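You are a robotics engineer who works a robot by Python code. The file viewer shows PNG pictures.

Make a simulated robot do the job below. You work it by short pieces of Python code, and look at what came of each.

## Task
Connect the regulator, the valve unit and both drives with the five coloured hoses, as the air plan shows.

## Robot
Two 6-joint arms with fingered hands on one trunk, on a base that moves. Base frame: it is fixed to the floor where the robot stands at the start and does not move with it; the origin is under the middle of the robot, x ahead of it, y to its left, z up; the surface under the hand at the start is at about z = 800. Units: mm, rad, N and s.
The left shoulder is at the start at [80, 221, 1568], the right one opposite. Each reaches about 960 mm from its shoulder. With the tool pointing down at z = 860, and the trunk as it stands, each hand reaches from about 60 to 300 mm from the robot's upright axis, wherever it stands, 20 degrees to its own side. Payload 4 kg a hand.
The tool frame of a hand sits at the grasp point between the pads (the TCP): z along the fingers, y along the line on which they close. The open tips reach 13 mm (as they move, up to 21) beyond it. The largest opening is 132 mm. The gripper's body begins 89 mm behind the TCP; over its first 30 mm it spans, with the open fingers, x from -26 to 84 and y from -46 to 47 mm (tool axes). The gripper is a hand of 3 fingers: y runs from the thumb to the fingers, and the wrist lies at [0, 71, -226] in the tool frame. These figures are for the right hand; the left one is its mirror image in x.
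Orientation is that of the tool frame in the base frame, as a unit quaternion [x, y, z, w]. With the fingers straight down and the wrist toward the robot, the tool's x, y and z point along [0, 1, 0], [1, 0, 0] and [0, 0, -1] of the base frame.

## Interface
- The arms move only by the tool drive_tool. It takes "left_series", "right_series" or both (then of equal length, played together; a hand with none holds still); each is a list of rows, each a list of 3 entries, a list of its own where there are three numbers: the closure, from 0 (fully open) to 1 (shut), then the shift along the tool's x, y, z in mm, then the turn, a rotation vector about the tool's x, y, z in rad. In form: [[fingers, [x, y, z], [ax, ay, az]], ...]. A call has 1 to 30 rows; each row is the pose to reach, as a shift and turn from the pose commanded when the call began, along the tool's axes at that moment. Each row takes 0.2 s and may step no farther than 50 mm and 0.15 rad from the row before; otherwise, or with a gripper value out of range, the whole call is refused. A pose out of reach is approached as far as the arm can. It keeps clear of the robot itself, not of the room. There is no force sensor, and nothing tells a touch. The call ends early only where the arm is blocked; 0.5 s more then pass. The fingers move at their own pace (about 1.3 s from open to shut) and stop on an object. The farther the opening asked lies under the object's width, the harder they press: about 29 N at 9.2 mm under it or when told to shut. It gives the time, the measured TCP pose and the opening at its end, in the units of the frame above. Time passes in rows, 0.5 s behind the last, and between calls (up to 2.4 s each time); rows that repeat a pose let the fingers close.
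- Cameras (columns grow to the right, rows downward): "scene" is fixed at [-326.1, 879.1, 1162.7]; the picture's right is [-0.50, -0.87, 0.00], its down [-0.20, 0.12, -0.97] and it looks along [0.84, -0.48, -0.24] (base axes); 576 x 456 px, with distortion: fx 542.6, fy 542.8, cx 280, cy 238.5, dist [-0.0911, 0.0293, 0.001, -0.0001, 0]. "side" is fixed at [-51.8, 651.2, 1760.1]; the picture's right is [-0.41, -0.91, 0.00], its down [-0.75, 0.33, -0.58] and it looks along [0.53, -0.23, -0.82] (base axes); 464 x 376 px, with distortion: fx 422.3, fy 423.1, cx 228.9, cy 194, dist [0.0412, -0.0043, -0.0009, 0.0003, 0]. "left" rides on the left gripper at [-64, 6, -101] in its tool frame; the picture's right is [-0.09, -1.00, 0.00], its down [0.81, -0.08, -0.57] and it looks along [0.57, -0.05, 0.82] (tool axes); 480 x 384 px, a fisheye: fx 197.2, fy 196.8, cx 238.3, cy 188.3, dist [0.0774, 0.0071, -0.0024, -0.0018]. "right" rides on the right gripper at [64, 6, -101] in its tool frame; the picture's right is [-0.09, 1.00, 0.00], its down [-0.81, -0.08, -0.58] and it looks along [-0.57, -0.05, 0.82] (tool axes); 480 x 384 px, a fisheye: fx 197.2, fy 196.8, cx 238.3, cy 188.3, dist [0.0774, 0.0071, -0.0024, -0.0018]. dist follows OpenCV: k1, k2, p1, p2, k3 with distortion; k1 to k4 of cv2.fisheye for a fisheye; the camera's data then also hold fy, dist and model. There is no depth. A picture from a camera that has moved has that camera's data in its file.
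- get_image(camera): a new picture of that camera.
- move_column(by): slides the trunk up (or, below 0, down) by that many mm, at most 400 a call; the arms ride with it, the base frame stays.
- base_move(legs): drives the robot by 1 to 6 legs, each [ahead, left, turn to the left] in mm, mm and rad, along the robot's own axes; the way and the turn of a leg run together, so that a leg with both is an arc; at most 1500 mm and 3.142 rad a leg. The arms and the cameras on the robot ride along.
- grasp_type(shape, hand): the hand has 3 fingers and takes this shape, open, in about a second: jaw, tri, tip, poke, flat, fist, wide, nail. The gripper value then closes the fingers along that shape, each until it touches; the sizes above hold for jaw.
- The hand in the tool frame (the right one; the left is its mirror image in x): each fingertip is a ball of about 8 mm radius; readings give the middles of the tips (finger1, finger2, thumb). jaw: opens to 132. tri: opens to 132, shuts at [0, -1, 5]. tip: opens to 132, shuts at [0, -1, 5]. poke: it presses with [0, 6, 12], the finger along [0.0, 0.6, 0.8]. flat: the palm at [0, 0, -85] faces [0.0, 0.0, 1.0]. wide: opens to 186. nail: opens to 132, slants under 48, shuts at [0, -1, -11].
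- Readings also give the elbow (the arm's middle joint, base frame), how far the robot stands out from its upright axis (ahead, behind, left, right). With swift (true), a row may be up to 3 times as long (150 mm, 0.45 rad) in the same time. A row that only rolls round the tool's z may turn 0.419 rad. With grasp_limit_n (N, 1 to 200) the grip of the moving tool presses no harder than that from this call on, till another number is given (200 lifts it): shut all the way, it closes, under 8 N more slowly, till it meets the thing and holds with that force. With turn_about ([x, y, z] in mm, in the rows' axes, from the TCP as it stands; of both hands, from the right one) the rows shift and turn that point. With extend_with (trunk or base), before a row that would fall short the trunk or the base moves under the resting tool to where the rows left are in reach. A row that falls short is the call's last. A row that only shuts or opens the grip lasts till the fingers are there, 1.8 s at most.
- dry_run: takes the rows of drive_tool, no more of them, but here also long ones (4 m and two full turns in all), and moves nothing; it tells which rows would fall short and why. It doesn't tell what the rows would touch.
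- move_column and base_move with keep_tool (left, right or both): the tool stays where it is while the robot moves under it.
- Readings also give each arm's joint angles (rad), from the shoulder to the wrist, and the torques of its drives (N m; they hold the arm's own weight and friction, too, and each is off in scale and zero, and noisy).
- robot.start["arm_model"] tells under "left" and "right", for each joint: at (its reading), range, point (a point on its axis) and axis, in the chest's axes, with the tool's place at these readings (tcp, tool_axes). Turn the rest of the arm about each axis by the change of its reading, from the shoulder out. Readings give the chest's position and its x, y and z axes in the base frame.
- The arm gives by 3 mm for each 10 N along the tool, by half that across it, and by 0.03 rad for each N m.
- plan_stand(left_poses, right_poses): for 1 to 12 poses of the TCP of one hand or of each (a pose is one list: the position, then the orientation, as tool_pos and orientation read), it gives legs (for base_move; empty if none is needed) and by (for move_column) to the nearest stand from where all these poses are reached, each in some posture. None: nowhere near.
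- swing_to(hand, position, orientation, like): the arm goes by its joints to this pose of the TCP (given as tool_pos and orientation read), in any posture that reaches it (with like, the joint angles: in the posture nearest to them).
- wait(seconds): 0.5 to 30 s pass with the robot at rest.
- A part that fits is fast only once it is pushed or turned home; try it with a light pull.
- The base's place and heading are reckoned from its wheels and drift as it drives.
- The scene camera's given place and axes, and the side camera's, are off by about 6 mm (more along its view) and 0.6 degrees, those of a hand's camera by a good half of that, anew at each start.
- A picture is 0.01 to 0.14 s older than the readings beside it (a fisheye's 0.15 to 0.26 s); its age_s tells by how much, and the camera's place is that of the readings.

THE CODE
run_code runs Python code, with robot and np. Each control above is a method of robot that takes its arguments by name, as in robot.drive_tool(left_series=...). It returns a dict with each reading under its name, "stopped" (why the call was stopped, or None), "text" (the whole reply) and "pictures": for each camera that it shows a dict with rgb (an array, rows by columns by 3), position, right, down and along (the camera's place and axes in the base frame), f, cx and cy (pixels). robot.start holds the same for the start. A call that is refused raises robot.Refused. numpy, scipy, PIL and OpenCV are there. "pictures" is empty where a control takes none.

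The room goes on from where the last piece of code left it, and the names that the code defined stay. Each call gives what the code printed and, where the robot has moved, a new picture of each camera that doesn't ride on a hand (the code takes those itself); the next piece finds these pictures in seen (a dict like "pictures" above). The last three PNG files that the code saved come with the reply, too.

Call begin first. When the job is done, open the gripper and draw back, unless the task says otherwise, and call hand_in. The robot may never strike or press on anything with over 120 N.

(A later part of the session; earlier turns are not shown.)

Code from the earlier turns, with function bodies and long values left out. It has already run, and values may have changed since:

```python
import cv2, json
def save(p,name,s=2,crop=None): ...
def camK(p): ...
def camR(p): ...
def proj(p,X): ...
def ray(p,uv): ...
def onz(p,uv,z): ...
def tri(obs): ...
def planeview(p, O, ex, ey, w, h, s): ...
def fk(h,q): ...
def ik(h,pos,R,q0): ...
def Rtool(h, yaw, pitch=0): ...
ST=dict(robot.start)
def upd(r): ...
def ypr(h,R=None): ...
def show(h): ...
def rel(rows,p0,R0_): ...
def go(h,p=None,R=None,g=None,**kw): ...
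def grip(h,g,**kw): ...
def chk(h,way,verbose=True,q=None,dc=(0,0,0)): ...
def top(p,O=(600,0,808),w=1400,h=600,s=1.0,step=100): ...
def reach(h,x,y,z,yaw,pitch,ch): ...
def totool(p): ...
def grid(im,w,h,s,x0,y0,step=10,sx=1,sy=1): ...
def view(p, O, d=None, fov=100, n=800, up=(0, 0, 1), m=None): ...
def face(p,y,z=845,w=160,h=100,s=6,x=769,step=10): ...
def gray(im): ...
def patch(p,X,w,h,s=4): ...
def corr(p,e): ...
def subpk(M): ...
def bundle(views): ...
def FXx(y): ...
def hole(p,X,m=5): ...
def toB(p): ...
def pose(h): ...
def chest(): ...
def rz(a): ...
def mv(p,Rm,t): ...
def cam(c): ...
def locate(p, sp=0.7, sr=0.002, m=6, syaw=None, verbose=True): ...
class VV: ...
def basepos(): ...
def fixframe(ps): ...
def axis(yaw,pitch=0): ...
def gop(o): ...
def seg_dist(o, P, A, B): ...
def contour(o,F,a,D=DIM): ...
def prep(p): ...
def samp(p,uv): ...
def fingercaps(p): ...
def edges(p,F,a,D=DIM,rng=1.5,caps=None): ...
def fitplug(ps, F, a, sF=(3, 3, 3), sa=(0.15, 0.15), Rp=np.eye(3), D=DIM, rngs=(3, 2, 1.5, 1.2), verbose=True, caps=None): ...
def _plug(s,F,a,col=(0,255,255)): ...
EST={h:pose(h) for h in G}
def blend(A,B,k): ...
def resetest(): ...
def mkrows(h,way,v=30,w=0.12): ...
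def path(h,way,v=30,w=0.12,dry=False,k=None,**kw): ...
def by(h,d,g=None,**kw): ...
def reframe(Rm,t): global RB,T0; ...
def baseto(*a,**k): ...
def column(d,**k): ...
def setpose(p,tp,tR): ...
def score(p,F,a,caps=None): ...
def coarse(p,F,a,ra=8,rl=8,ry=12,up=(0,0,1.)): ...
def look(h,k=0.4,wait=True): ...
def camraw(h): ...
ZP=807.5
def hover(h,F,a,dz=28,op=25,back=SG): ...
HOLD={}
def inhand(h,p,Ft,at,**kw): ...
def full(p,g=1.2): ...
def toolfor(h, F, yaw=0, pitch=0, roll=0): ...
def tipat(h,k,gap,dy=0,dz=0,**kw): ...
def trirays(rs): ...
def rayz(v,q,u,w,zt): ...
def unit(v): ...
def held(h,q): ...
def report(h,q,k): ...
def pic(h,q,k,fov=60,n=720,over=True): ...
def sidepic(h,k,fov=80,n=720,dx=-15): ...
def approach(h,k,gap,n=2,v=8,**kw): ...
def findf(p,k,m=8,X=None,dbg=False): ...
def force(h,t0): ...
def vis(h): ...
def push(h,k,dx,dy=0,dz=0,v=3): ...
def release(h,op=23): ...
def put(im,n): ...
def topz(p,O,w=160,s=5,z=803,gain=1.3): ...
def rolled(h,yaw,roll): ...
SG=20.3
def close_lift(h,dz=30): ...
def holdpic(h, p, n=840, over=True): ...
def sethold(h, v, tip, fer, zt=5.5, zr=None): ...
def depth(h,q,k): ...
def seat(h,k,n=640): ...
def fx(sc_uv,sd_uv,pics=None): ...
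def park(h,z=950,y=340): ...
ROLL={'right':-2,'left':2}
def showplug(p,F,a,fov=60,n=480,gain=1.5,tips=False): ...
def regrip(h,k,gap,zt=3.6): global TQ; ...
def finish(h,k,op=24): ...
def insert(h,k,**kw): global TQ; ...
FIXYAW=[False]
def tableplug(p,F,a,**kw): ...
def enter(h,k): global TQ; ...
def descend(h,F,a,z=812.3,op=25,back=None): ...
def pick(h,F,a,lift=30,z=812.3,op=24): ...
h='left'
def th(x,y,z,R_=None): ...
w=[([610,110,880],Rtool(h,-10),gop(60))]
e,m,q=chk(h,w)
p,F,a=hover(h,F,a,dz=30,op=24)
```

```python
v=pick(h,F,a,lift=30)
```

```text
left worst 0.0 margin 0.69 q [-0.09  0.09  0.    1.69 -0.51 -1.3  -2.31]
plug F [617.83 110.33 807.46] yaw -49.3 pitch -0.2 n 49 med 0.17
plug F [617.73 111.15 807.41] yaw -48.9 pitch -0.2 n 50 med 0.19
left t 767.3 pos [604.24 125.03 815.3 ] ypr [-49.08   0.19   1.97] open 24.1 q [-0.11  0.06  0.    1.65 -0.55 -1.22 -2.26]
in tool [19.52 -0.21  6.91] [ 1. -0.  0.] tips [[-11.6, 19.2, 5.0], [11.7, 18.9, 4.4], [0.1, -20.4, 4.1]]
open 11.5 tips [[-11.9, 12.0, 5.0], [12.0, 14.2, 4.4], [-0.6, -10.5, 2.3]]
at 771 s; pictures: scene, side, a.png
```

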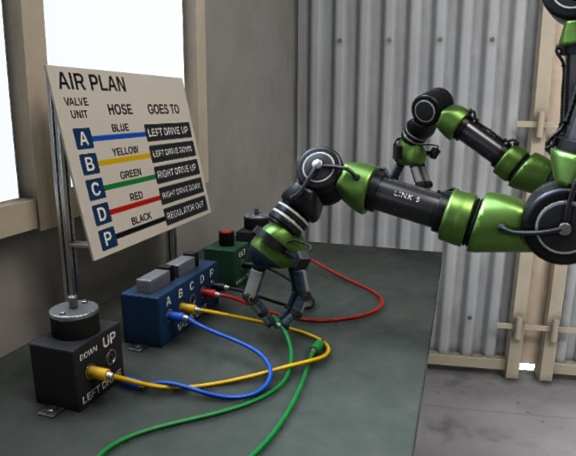

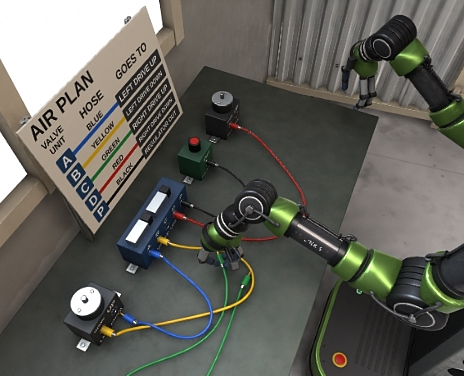

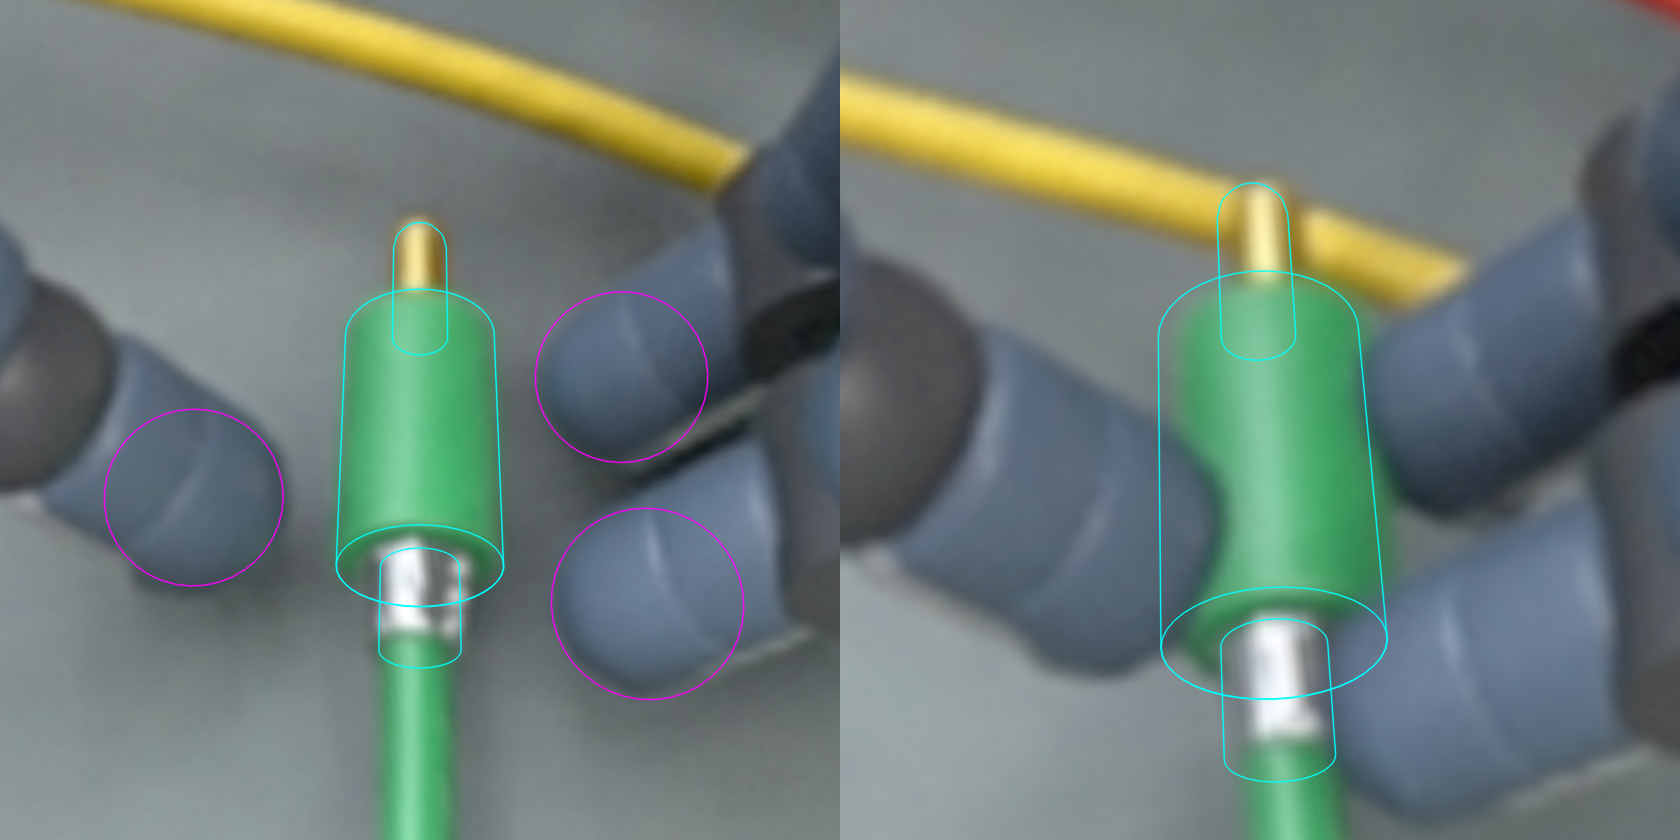

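```python
sethold(h,v,(426,180),(445,740),6.5,5.8);HOLD[h]=(HOLD[h][0]-0.5*HOLD[h][1],HOLD[h][1])
P,R=tipat(h,'C',12)
path(h,[([620,118,862],None,None),(P+[-25,0,10],R,None),(P,R,None)],v=14,w=0.1,k=0.3)
q=vis(h);report(h,q,'C');EST[h]=(q['tp'],q['tR'])
v=holdpic(h,q);put(np.hstack([pic(h,q,'C',n=840).im,v.im]),'a.png')
```

```text
hold [20.92  0.76  6.33] [0.999, -0.029, 0.015] length 50.2
loc ['B', 'C', 'LUP'] [-0.26 -0.23  0.49] [-0.03 -0.01  0.07] rms 0.06
tip-port [-12.13  -0.99   0.19] yaw 0.1 pitch 0.1 open 11.4 tips [[-11.9, 12.0, 5.0], [12.0, 14.2, 4.4], [-0.6, -10.5, 2.3]]
at 774 s; pictures: scene, side, a.png
```

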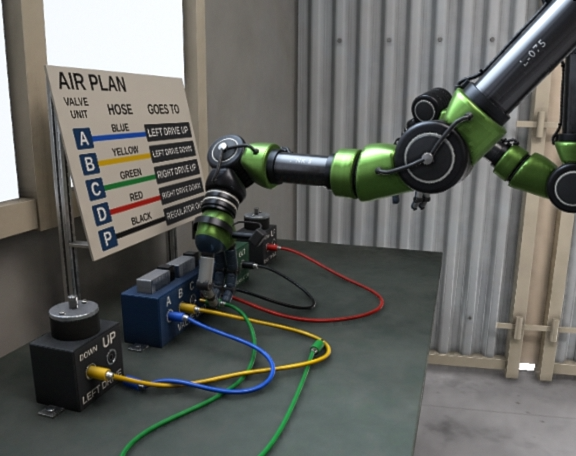

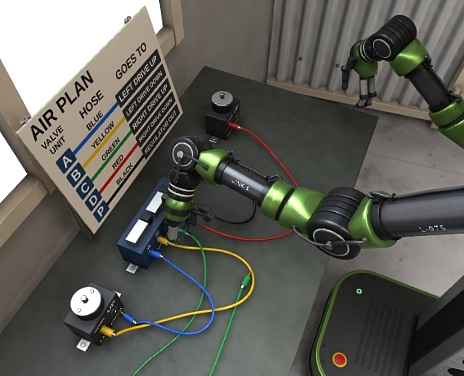

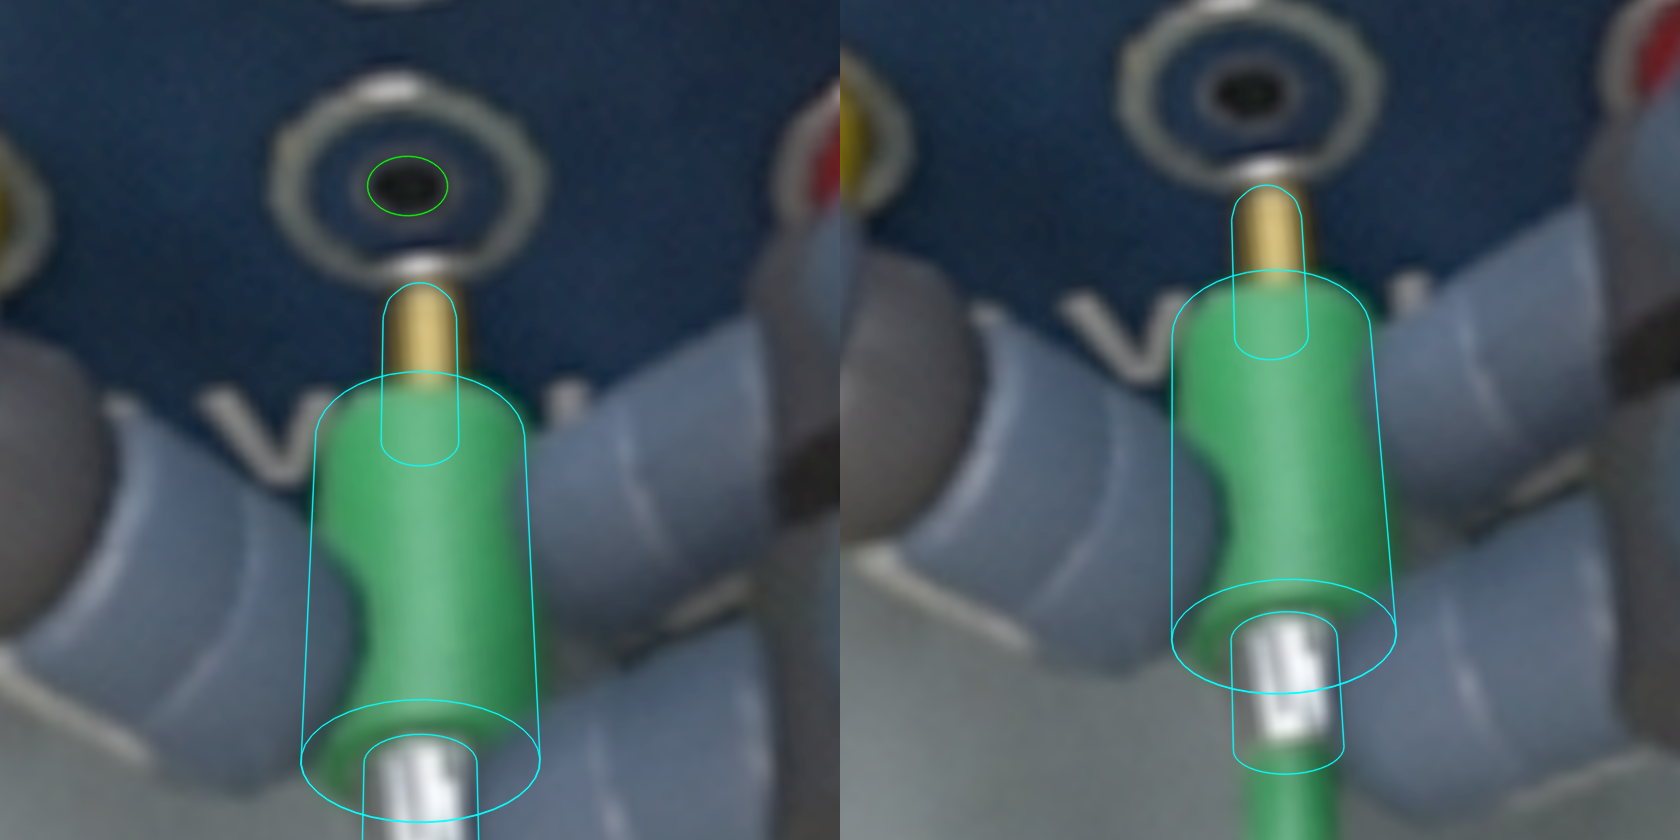

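```python
sethold(h,v,(431,178),(449,742),6.3,5.8);HOLD[h]=(HOLD[h][0]-0.5*HOLD[h][1],HOLD[h][1])
ok=insert(h,'C');print(ok,ST[h+'_opening'])
```

```text
hold [20.92  1.13  6.18] [1.0, -0.026, 0.011] length 50.4
loc ['B', 'C'] [-0.51  0.42 -0.16] [ 0.02  0.01 -0.01] rms 0.07
tip-port [-3.28  0.68 -0.1 ] yaw -0.1 pitch 0.1 open 11.4 tips [[-11.9, 12.0, 5.0], [12.0, 14.2, 4.4], [-0.6, -10.5, 2.3]]
loc ['B', 'C'] [ 0.27 -0.29 -0.32] [-0.01  0.   -0.  ] rms 0.03
tip-port [-2.61 -0.41 -0.43] yaw -0.1 pitch -0.1 open 11.4 tips [[-11.9, 12.0, 5.0], [12.0, 14.2, 4.4], [-0.6, -10.5, 2.3]]
loc ['B', 'C'] [-0.14  0.01 -0.16] [-0.01  0.    0.01] rms 0.04
tip-port [-2.97  0.21  0.05] yaw 0.1 pitch 0.1 open 11.4 tips [[-11.9, 12.0, 5.0], [12.0, 14.2, 4.4], [-0.6, -10.5, 2.3]]
loc ['B', 'C'] [-0.89  0.45  0.01] [-0.01  0.01  0.01] rms 0.05
tip-port [4.6  0.47 0.14] yaw 0.2 pitch 0.1 open 11.5 tips [[-11.9, 12.0, 5.0], [12.0, 14.2, 4.4], [-0.6, -10.5, 2.3]]
behind command [ 0.91 -0.22 -0.08] reading [ 0.06  0.46 -0.52] force [2.44 0.11 1.01]
loc ['C'] [-1.35  0.07 -0.72] [-0.    0.02  0.  ] rms 0.02
tip-port [10.3   0.66 -0.88] yaw 0.1 pitch -0.1 open 11.5 tips [[-11.9, 12.0, 5.0], [12.0, 14.2, 4.4], [-0.6, -10.5, 2.3]]
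behind command [ 2.18 -0.44  0.85] reading [ 2.53 -1.34  0.38] force [7.85 0.71 0.01]
loc ['C'] [-0.48 -0.13 -0.27] [-0.    0.01 -0.  ] rms 0.01
tip-port [10.23  0.49 -0.05] yaw 0.1 pitch -0.4 open 11.5 tips [[-11.9, 12.0, 5.0], [12.0, 14.2, 4.4], [-0.6, -10.5, 2.3]]
behind command [ 5.22 -0.26 -0.19] reading [ 4.93 -0.97  0.08] force [13.6   0.75 -1.39]
loc ['C'] [-0.02 -0.48 -0.02] [-0.  0. -0.] rms 0.0
tip-port [11.97  0.44 -0.63] yaw 0.1 pitch -0.5 open 11.5 tips [[-11.9, 12.0, 5.0], [12.0, 14.2, 4.4], [-0.6, -10.5, 2.3]]
behind command [ 6.46 -0.24  0.3 ] reading [ 6.02 -1.06  0.18] force [17.57  0.22 -2.27]
loc ['C'] [-0.72 -0.26 -0.38] [-0.    0.01 -0.  ] rms 0.01
tip-port [15.95  0.56 -0.59] yaw 0.1 pitch -0.6 open 11.6 tips [[-11.9, 12.0, 5.0], [12.0, 14.2, 4.4], [-0.6, -10.5, 2.3]]
behind command [ 5.48 -0.36  0.25] reading [ 5.17 -0.82 -0.62] force [16.7   0.38 -2.12]
--- pull
loc ['C'] [-0.6  -0.19 -0.33] [-0.    0.01 -0.  ] rms 0.01
tip-port [15.05  0.32  0.68] yaw -0.0 pitch 0.2 open 11.5 tips [[-11.9, 12.0, 5.0], [12.0, 14.2, 4.4], [-0.6, -10.5, 2.3]]
behind command [-2.59 -0.16 -0.57] reading [-2.96 -0.67 -1.02] force [-5.31 -0.97  1.65]
HOME 16.0 PULLED 15.1 with -5.3 N
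True 11.5
at 789 s; pictures: scene, side, a.png
```

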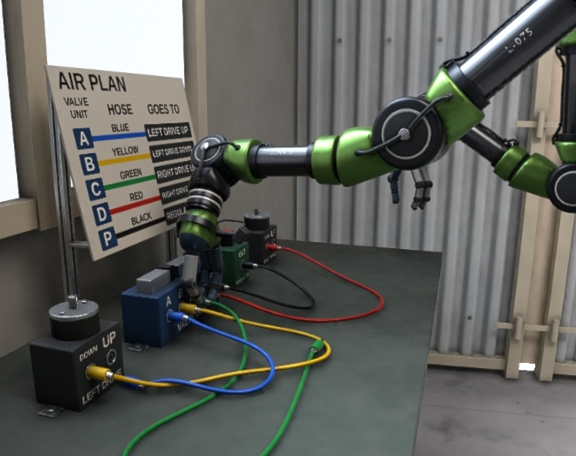

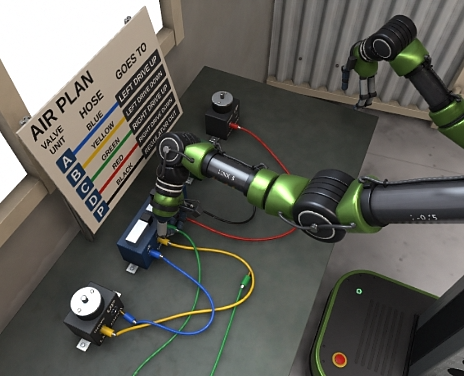

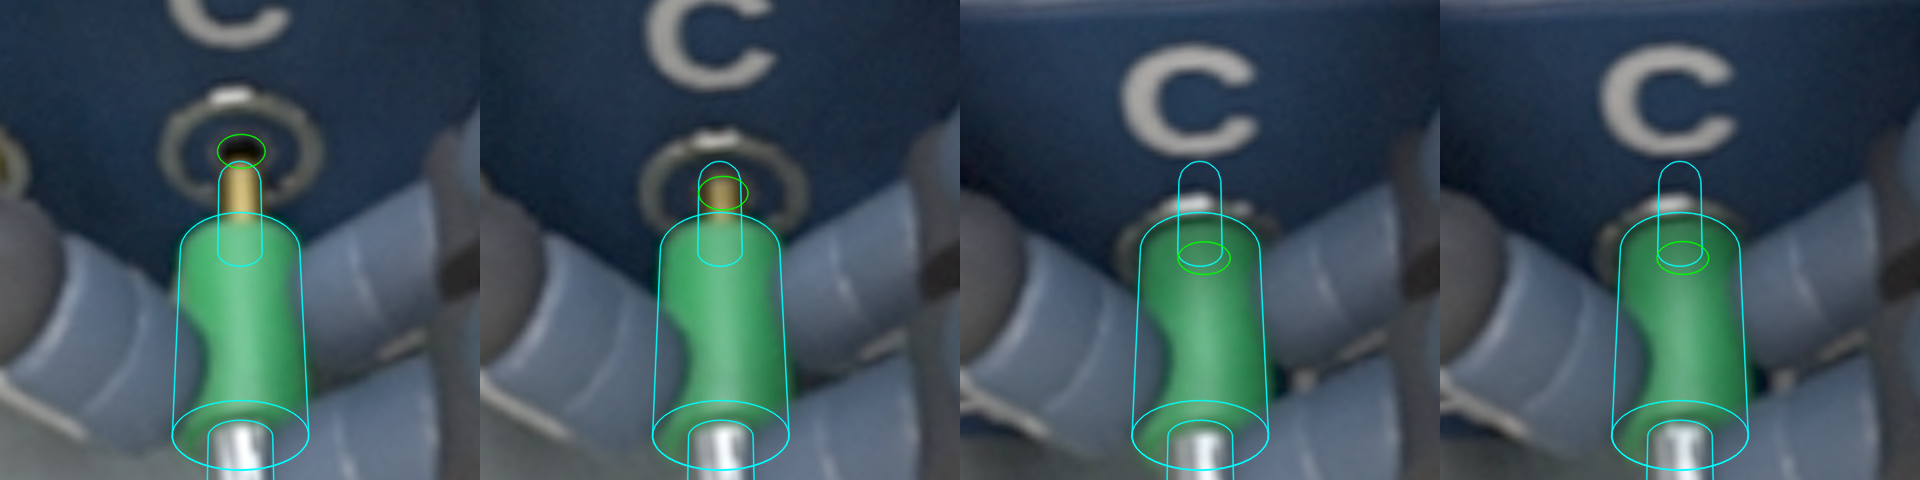

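```python
release(h,21)
put(seat(h,'C'),'a.png')
w=[([640,120,895],Rtool(h,-20),gop(60)),([555,140,865],Rtool(h,-50),gop(80))]
e,m,q=chk(h,w)
if e<2: path(h,w)
p=look(h);put(topz(p,(570,140),240,4,805),'b.png');put(full(p),'c.png')
```

```text
open 21.6 [[-12.0, 19.4, 4.7], [12.3, 19.4, 5.1], [0.1, -20.2, 3.7]]
loc ['B', 'C', 'LUP', 'OUT'] [-1.01 -0.05  0.19] [0.14 0.01 0.03] rms 0.06
left worst 0.0 margin 0.26 q [-0.06 -0.03  0.    1.92 -0.47 -1.38 -2.41]
at 796 s; pictures: scene, side, a.png, b.png, c.png
```

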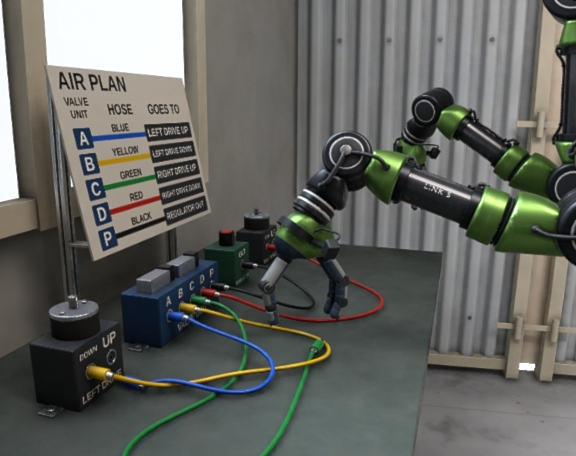

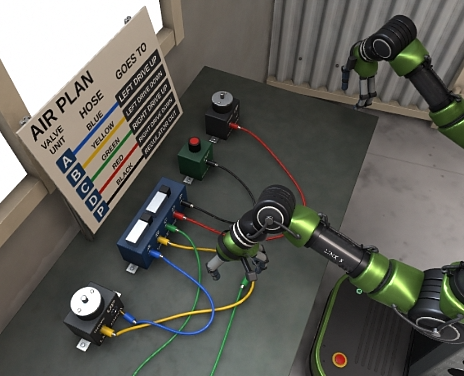

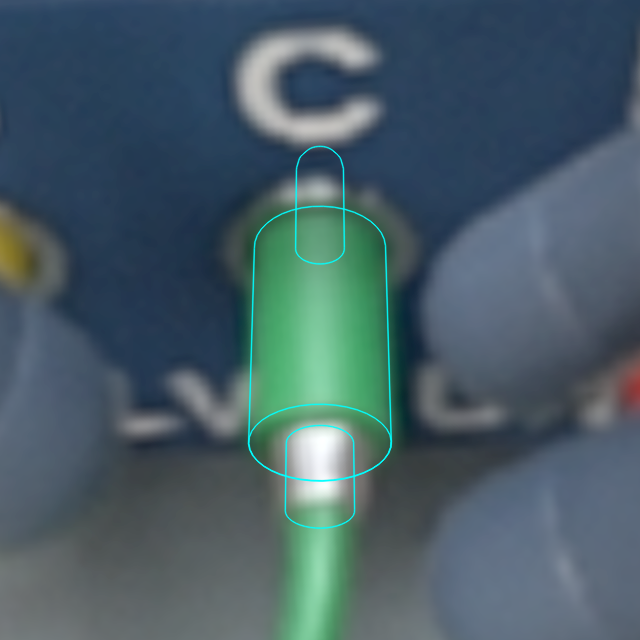

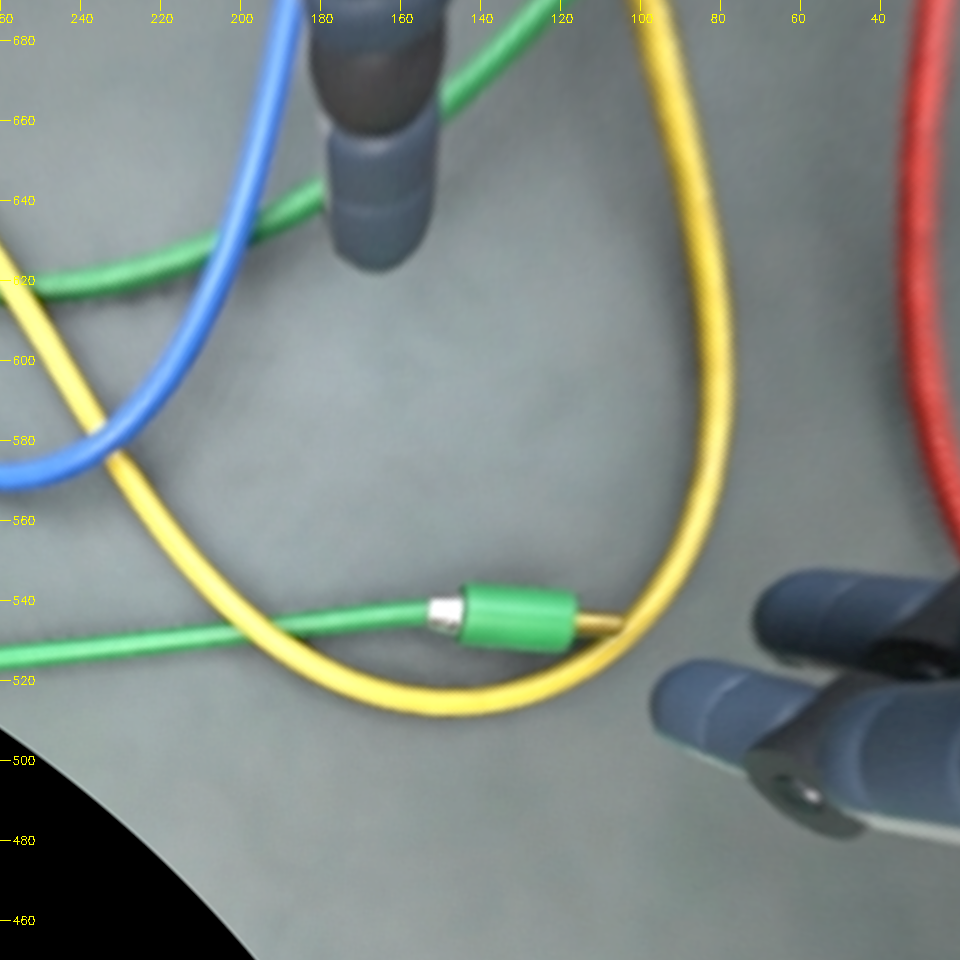

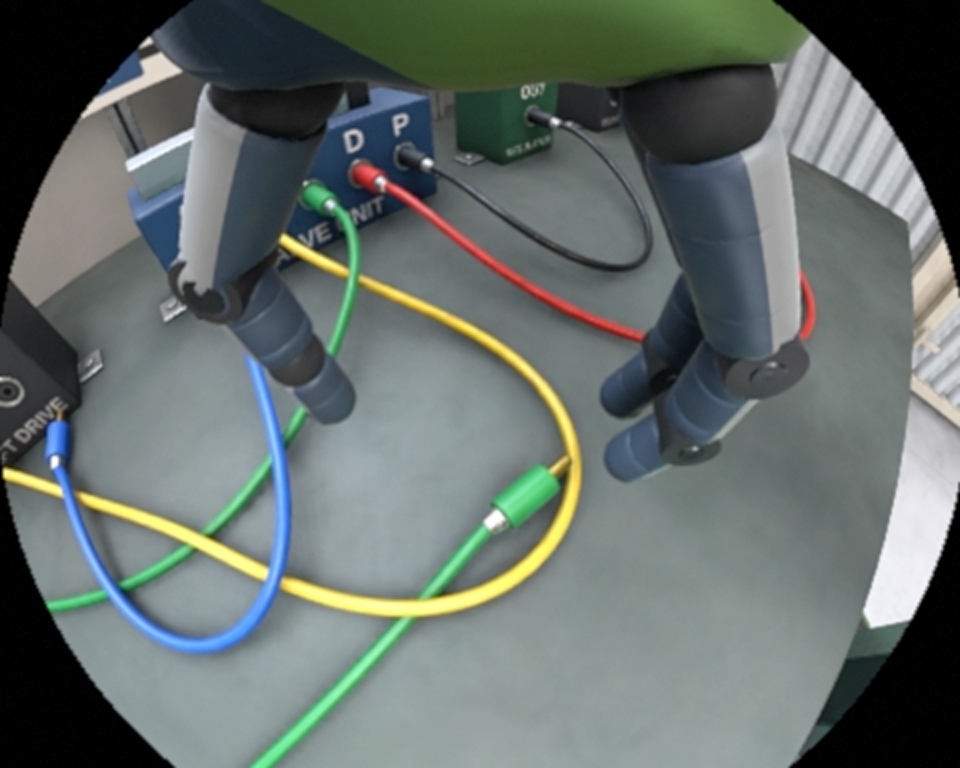

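```python
R=rolled(h,-12,-14)
w=[(th(521.5,137,850),R,0.2),(th(521.5,137,828),None,None)]
e,m,q=chk(h,w+[(th(521.5,137,812),None,None),(th(575,122,811),None,None)])
if e<2:
    path(h,w,v=15);p=look(h);T=p['tp']+p['tR']@p['tips'][2];print('thumb',T)
    i1=topz(p,(560,130),160,5,807)
    path(h,[(th(521.5,137,813),None,None)],v=5,k=0)
    path(h,[(th(540,131,811.5),None,None),(th(570,124,811),None,None)],v=6,k=0)
    p=look(h);i2=topz(p,(560,130),160,5,807)
    put(np.hstack([i1,i2]),'a.png');print(p['tp']+p['tR']@p['tips'][2])
```

```text
left worst 0.0 margin 0.14 q [-0.16  0.13  0.    1.67 -0.46 -1.76 -1.71]
thumb [521.55 134.97 828.49]
[569.71 123.04 811.23]
at 803 s; pictures: scene, side, a.png
```

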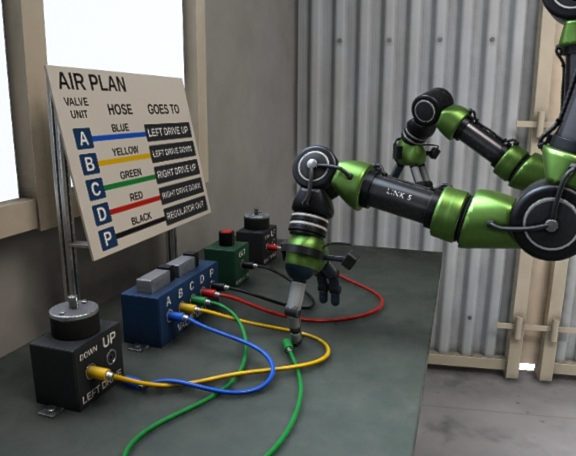

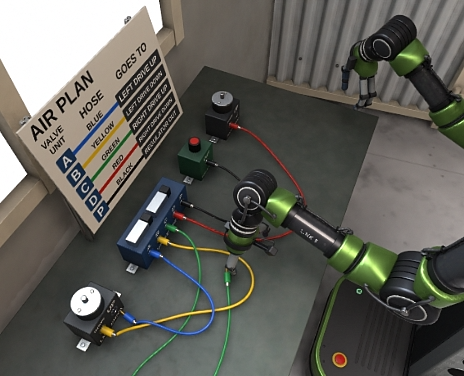

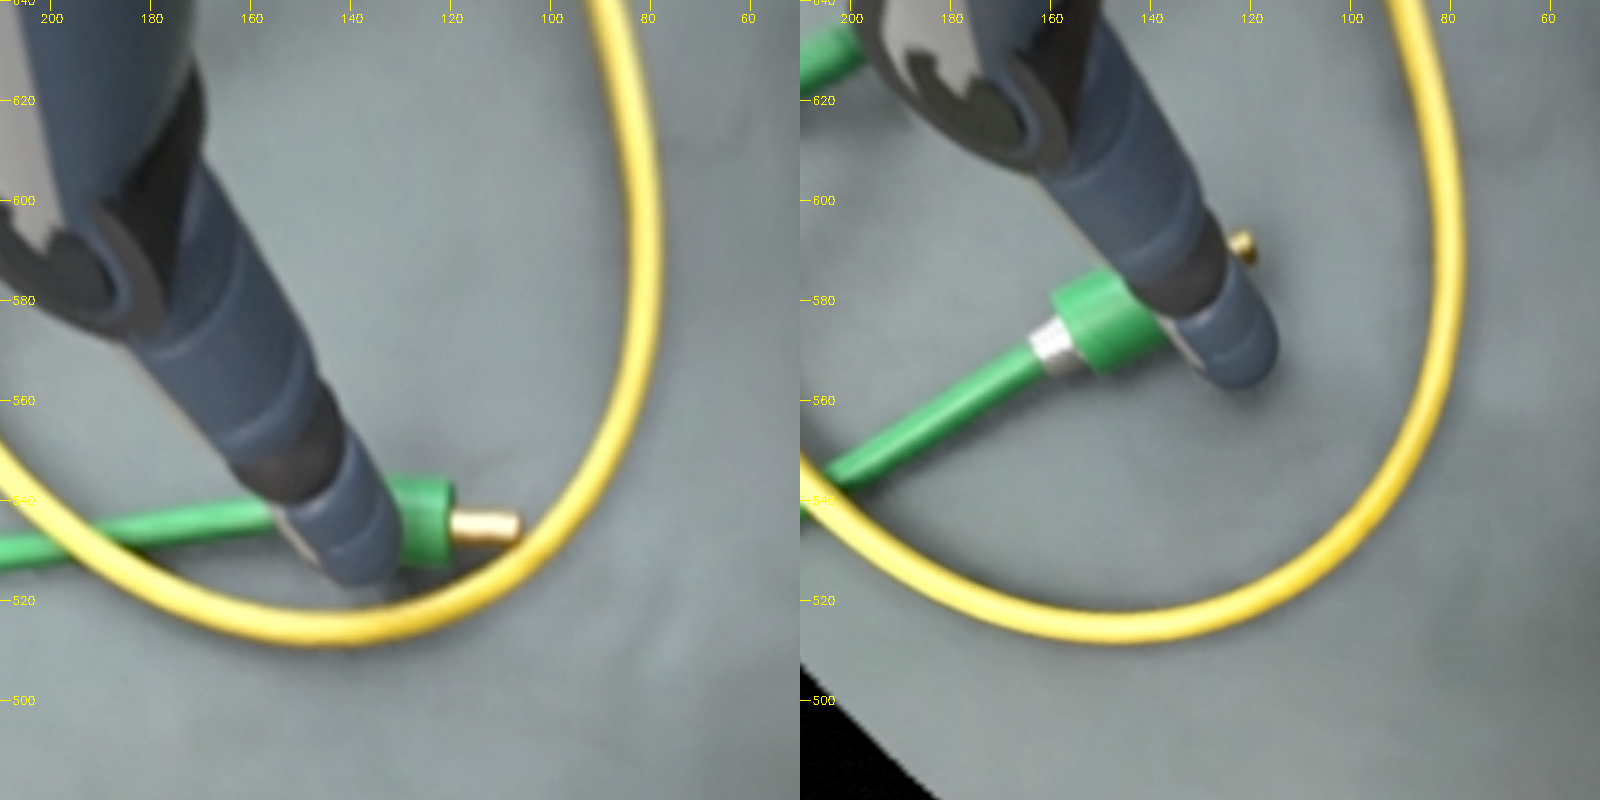

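```python
path(h,[(th(561,118,812),None,None),(th(558,116,845),None,None)],v=10,k=0)
F=np.array([586,132,ZP]);a=axis(-65)
p,F,a=hover(h,F,a,dz=32,op=24);print(F,np.degrees(np.arctan2(a[1],a[0])))
put(showplug(p,F,a,80,840,tips=True),'a.png')
s_=cam('side')
def floorpt(p,uv,z=0):
    d=p['right']*(uv[0]-p['cx'])/p['f']+p['down']*(uv[1]-p['cy'])/p['f']+p['along'];return p['position']+d*(z-p['position'][2])/d[2]
for uv in [(280,88),(350,108),(420,128),(455,140)]: print(uv,floorpt(s_,uv))
```

```text
left worst 0.0 margin 0.28 q [ 0.01 -0.01  0.    1.83 -0.29 -1.18 -2.69]
plug F [583.45 130.97 807.48] yaw -64.1 pitch -0.1 n 51 med 0.23
[583.45 130.97 807.48] -64.09003808278618
(280, 88) [  991.57 -1450.9     -0.  ]
(350, 108) [  549.31 -1467.99     0.  ]
(420, 128) [  140.4  -1483.79     0.  ]
(455, 140) [  -55.11 -1475.54     0.  ]
at 807 s; pictures: scene, side, a.png
```

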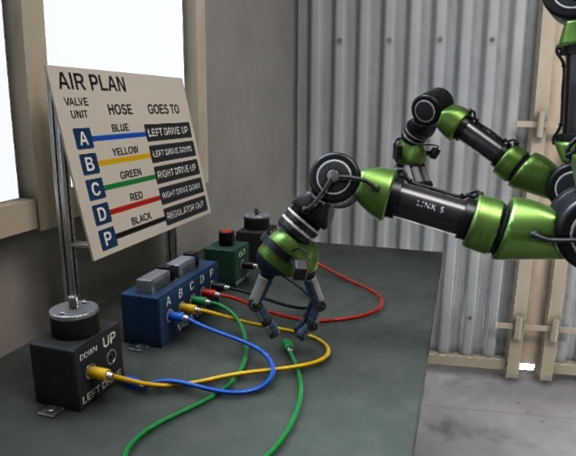

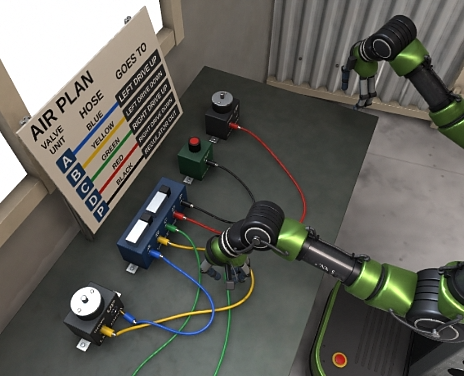

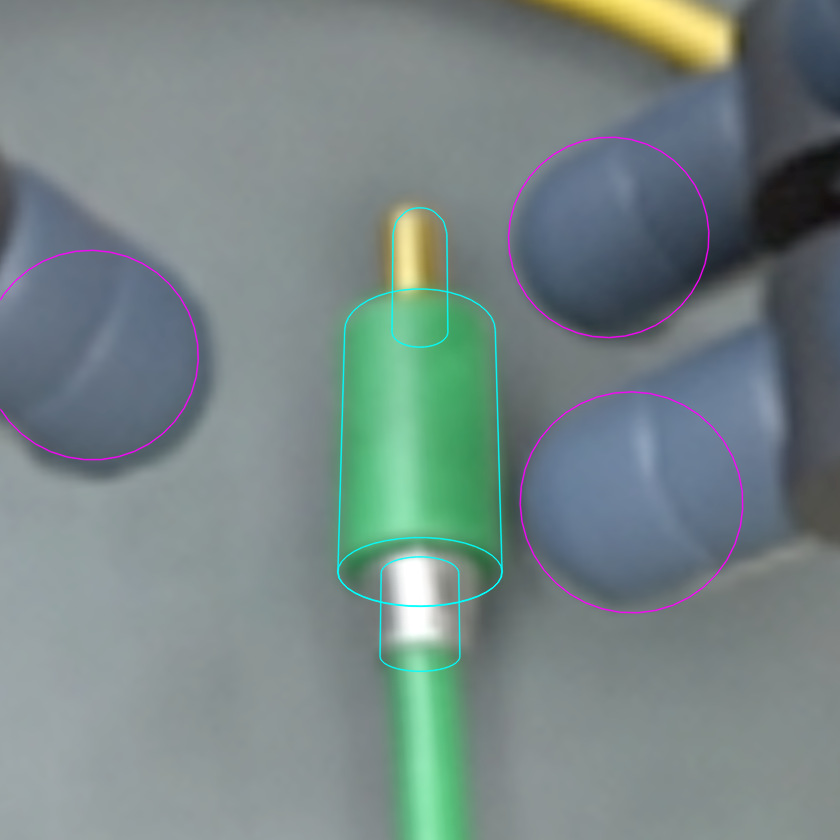

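```python
v=pick(h,F,a,lift=30);print([ (k,ST[k]) for k in ST if 'stand' in k or 'out' in k])
```

```text
left worst 0.0 margin 0.34 q [ 0.   -0.02  0.    1.81 -0.31 -1.17 -2.66]
plug F [584.54 132.8  807.45] yaw -62.3 pitch -0.2 n 57 med 0.17
plug F [584.79 132.39 807.43] yaw -62.8 pitch -0.1 n 50 med 0.26
left t 810.4 pos [575.4  150.39 815.3 ] ypr [-62.17  -0.1    1.73] open 24.8 q [-0.02 -0.04  0.    1.77 -0.37 -1.09 -2.58]
in tool [20.13 -0.01  6.74] [ 1.    0.01 -0.  ] tips [[-11.8, 19.5, 4.5], [12.3, 19.0, 5.1], [0.2, -20.9, 3.1]]
open 11.0 tips [[-11.9, 11.8, 5.4], [11.8, 14.4, 5.4], [-0.3, -9.7, 1.4]]
[('stands out', [568.0, 290.0, 330.0, 406.0]), ("right joints allow a turn about the tool's z of", [0.873, -0.175]), ("left joints allow a turn about the tool's z of", [0.175, -1.396])]
at 814 s; pictures: scene, side, a.png
```

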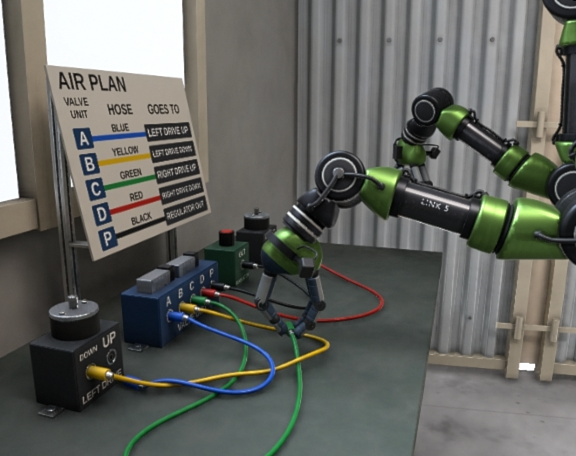

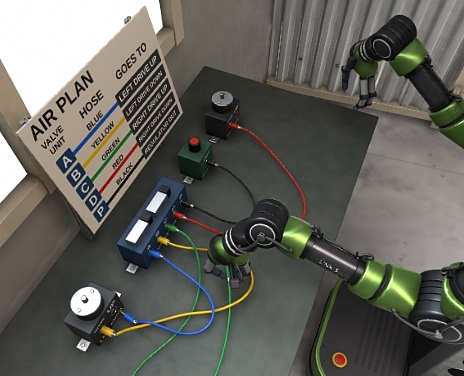

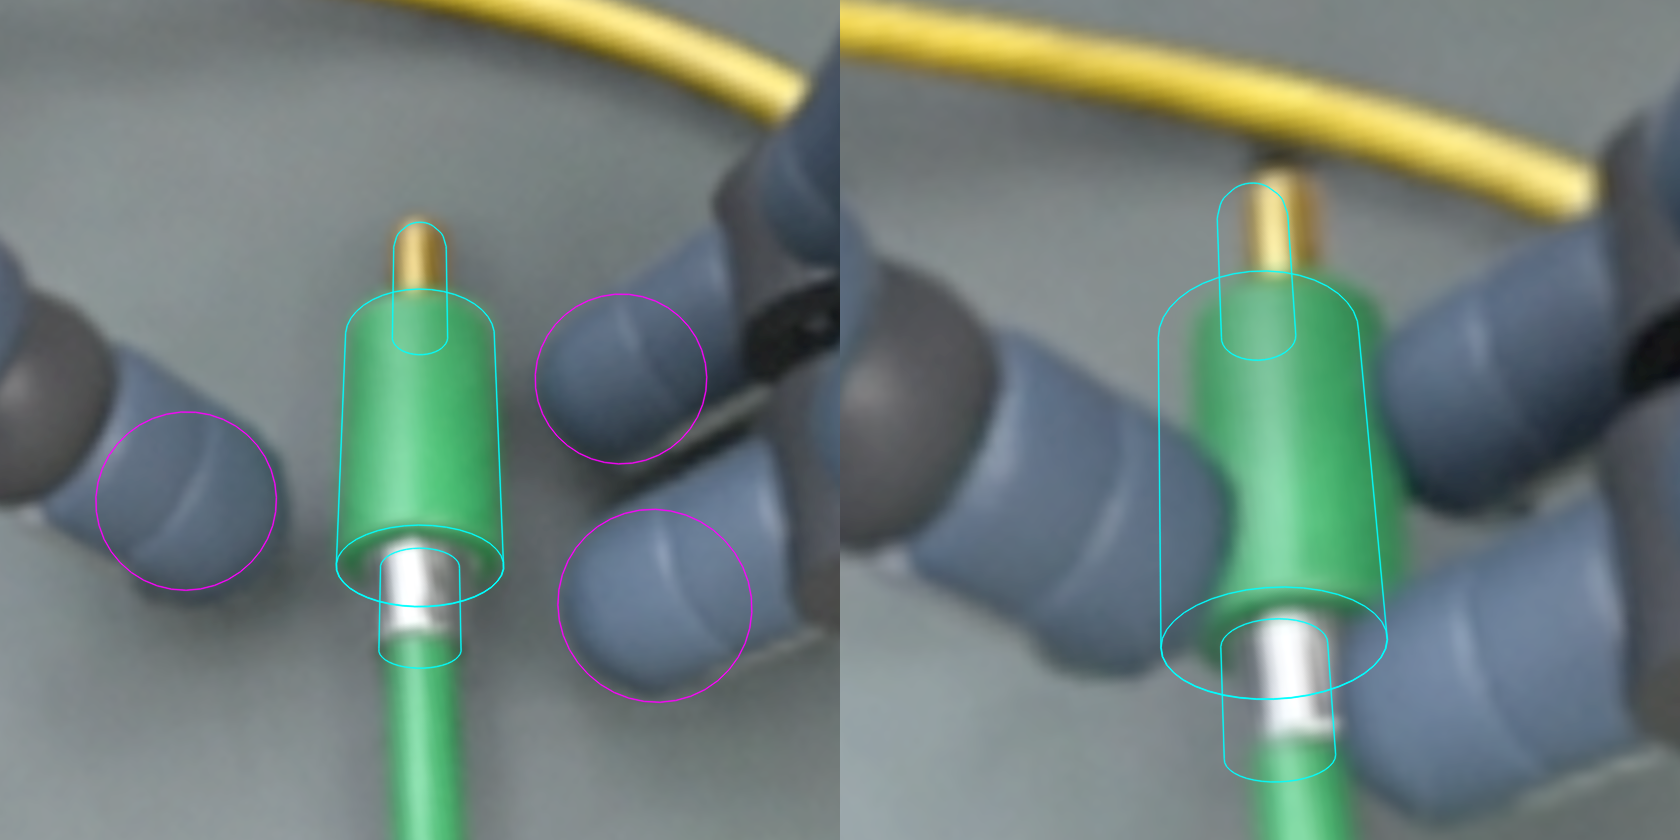

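```python
sethold(h,v,(443,165),(455,738),5.9,5.8);HOLD[h]=(HOLD[h][0]-0.5*HOLD[h][1],HOLD[h][1])
w=[([560,100,845],Rtool(h,-70),None),([520,30,845],Rtool(h,-80),None)]
e,m,q=chk(h,w)
if e<2:
    path(h,w,v=16)
    baseto(60,-280);print(ST[h+'_opening'],ST[h+'_fingertips'])
    put(np.hstack([cv2.resize(cam('scene')['rgb'],(948,750)),cv2.resize(cam('side')['rgb'],(926,750))]),'c.png')
```

```text
hold [21.86  1.96  5.88] [1.0, -0.013, 0.002] length 51.0
left worst 0.0 margin 0.35 q [-0.32 -0.13  0.    1.97 -0.33 -1.22 -2.64]
base (array([  61.06, -280.02]), np.float64(-0.0014582188949329167)) 818.5
11.0 [[-11.9, 11.8, 5.4], [11.8, 14.4, 5.4], [-0.3, -9.7, 1.4]]
at 818 s; pictures: scene, side, c.png
```

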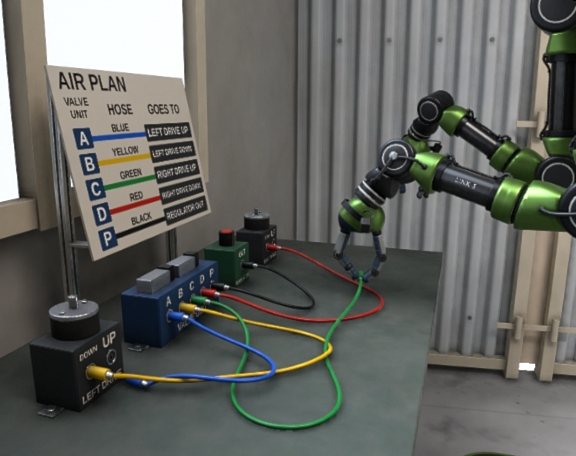

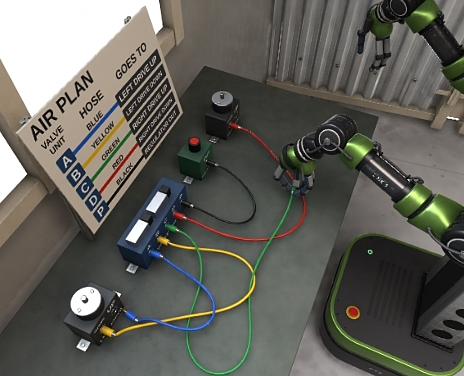

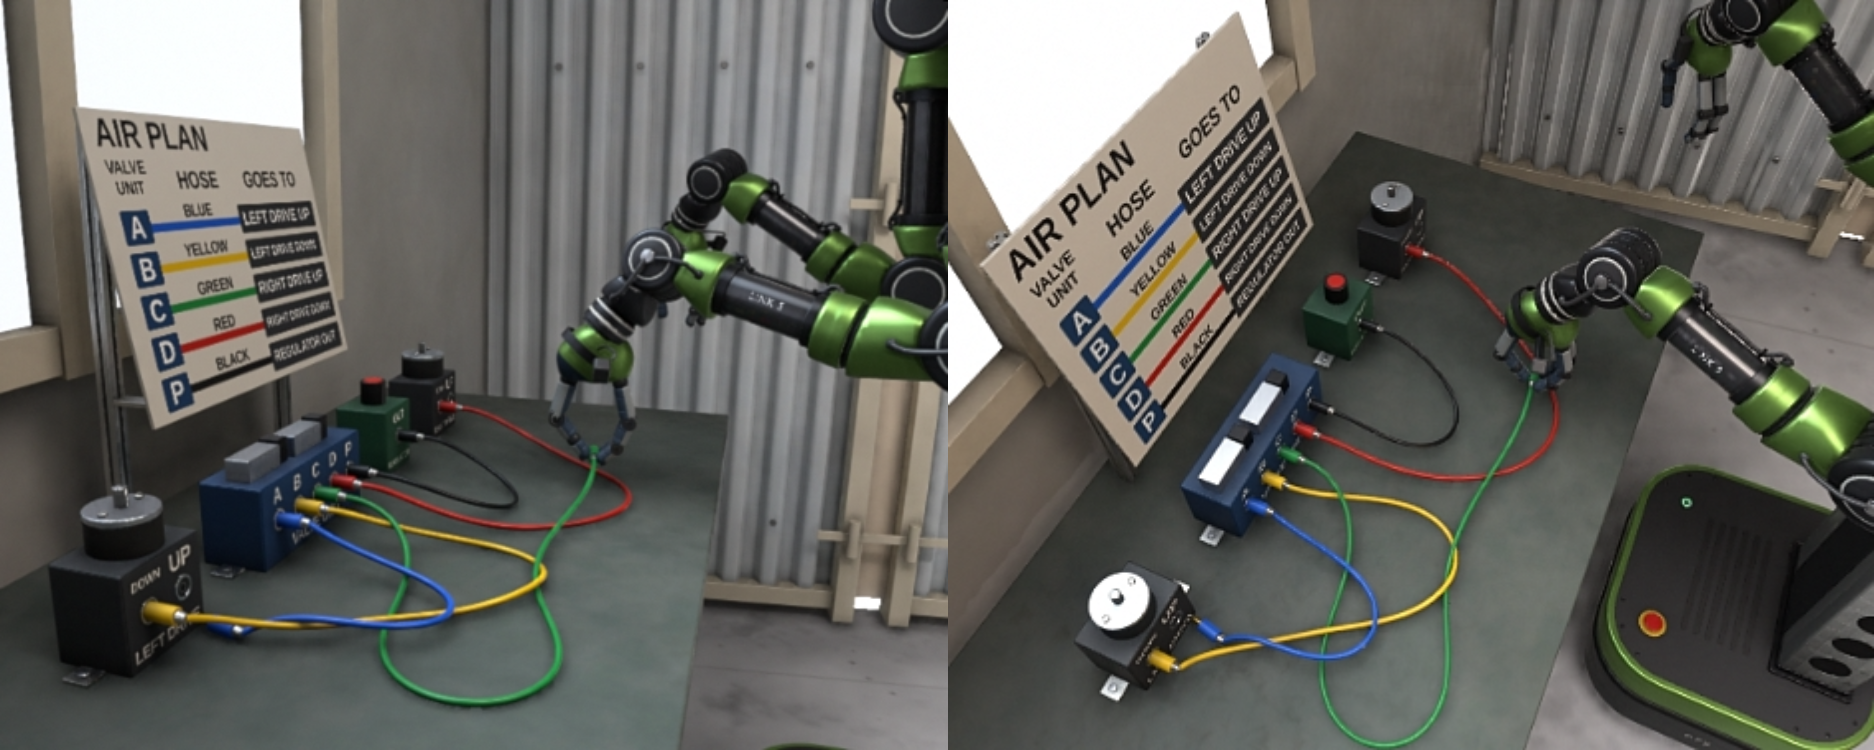

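```python
baseto(60,-490);print(ST[h+'_opening'],ST[h+'_fingertips'],EST[h][0])
P,R=tipat(h,'RU',16)
w=[([590,-362,852],Rtool(h,-40),None),([670,-350,856],Rtool(h,-12),None),(P,R,None)]
e,m,q=chk(h,w)
if e<2:
    path(h,w[:2],v=20,w=0.12);upd(robot.wait(seconds=0.5));r=fixframe([cam(h)]);print(ST[h+'_opening'],ST[h+'_fingertips'])
    put(np.hstack([cv2.resize(cam('scene')['rgb'],(948,750)),cv2.resize(cam('side')['rgb'],(926,750))]),'c.png')
    if r is not None and ST[h+'_opening']>8:
        P,R=tipat(h,'RU',14);go(h,P,R,v=12,k=0.3)
        q=vis(h);report(h,q,'RU');EST[h]=(q['tp'],q['tR'])
        v=holdpic(h,q);put(np.hstack([pic(h,q,'RU',n=840).im,v.im]),'a.png')
    else: put(full(cam(h)),'a.png')
```

```text
base (array([  66.4 , -489.35]), np.float64(-0.007458218894932922)) 820.7
11.0 [[-11.9, 11.8, 5.4], [11.8, 14.4, 5.4], [-0.5, -8.8, 1.7]] [ 521.75 -360.52  845.3 ]
left worst 0.0 margin 0.28 q [-0.23  0.62  0.    0.97 -0.69 -1.72 -1.42]
loc ['OUT', 'REG', 'RUP', 'RDRIVE'] [-2.25  3.67  0.24] [ 0.   -0.    0.25] rms 0.04
frame shift [-1.7   1.58] 0.22465618634706153 4
11.0 [[-11.9, 11.8, 5.4], [11.8, 14.4, 5.4], [-0.5, -8.8, 1.7]]
loc ['OUT', 'REG', 'RUP'] [-0.13 -0.28  1.19] [ 0.04 -0.01  0.  ] rms 0.03
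tip-port [-14.3    0.19   0.34] yaw -0.0 pitch 0.1 open 11.0 tips [[-11.9, 11.8, 5.4], [11.8, 14.4, 5.4], [-0.5, -8.8, 1.7]]
at 826 s; pictures: scene, side, c.png, a.png
```

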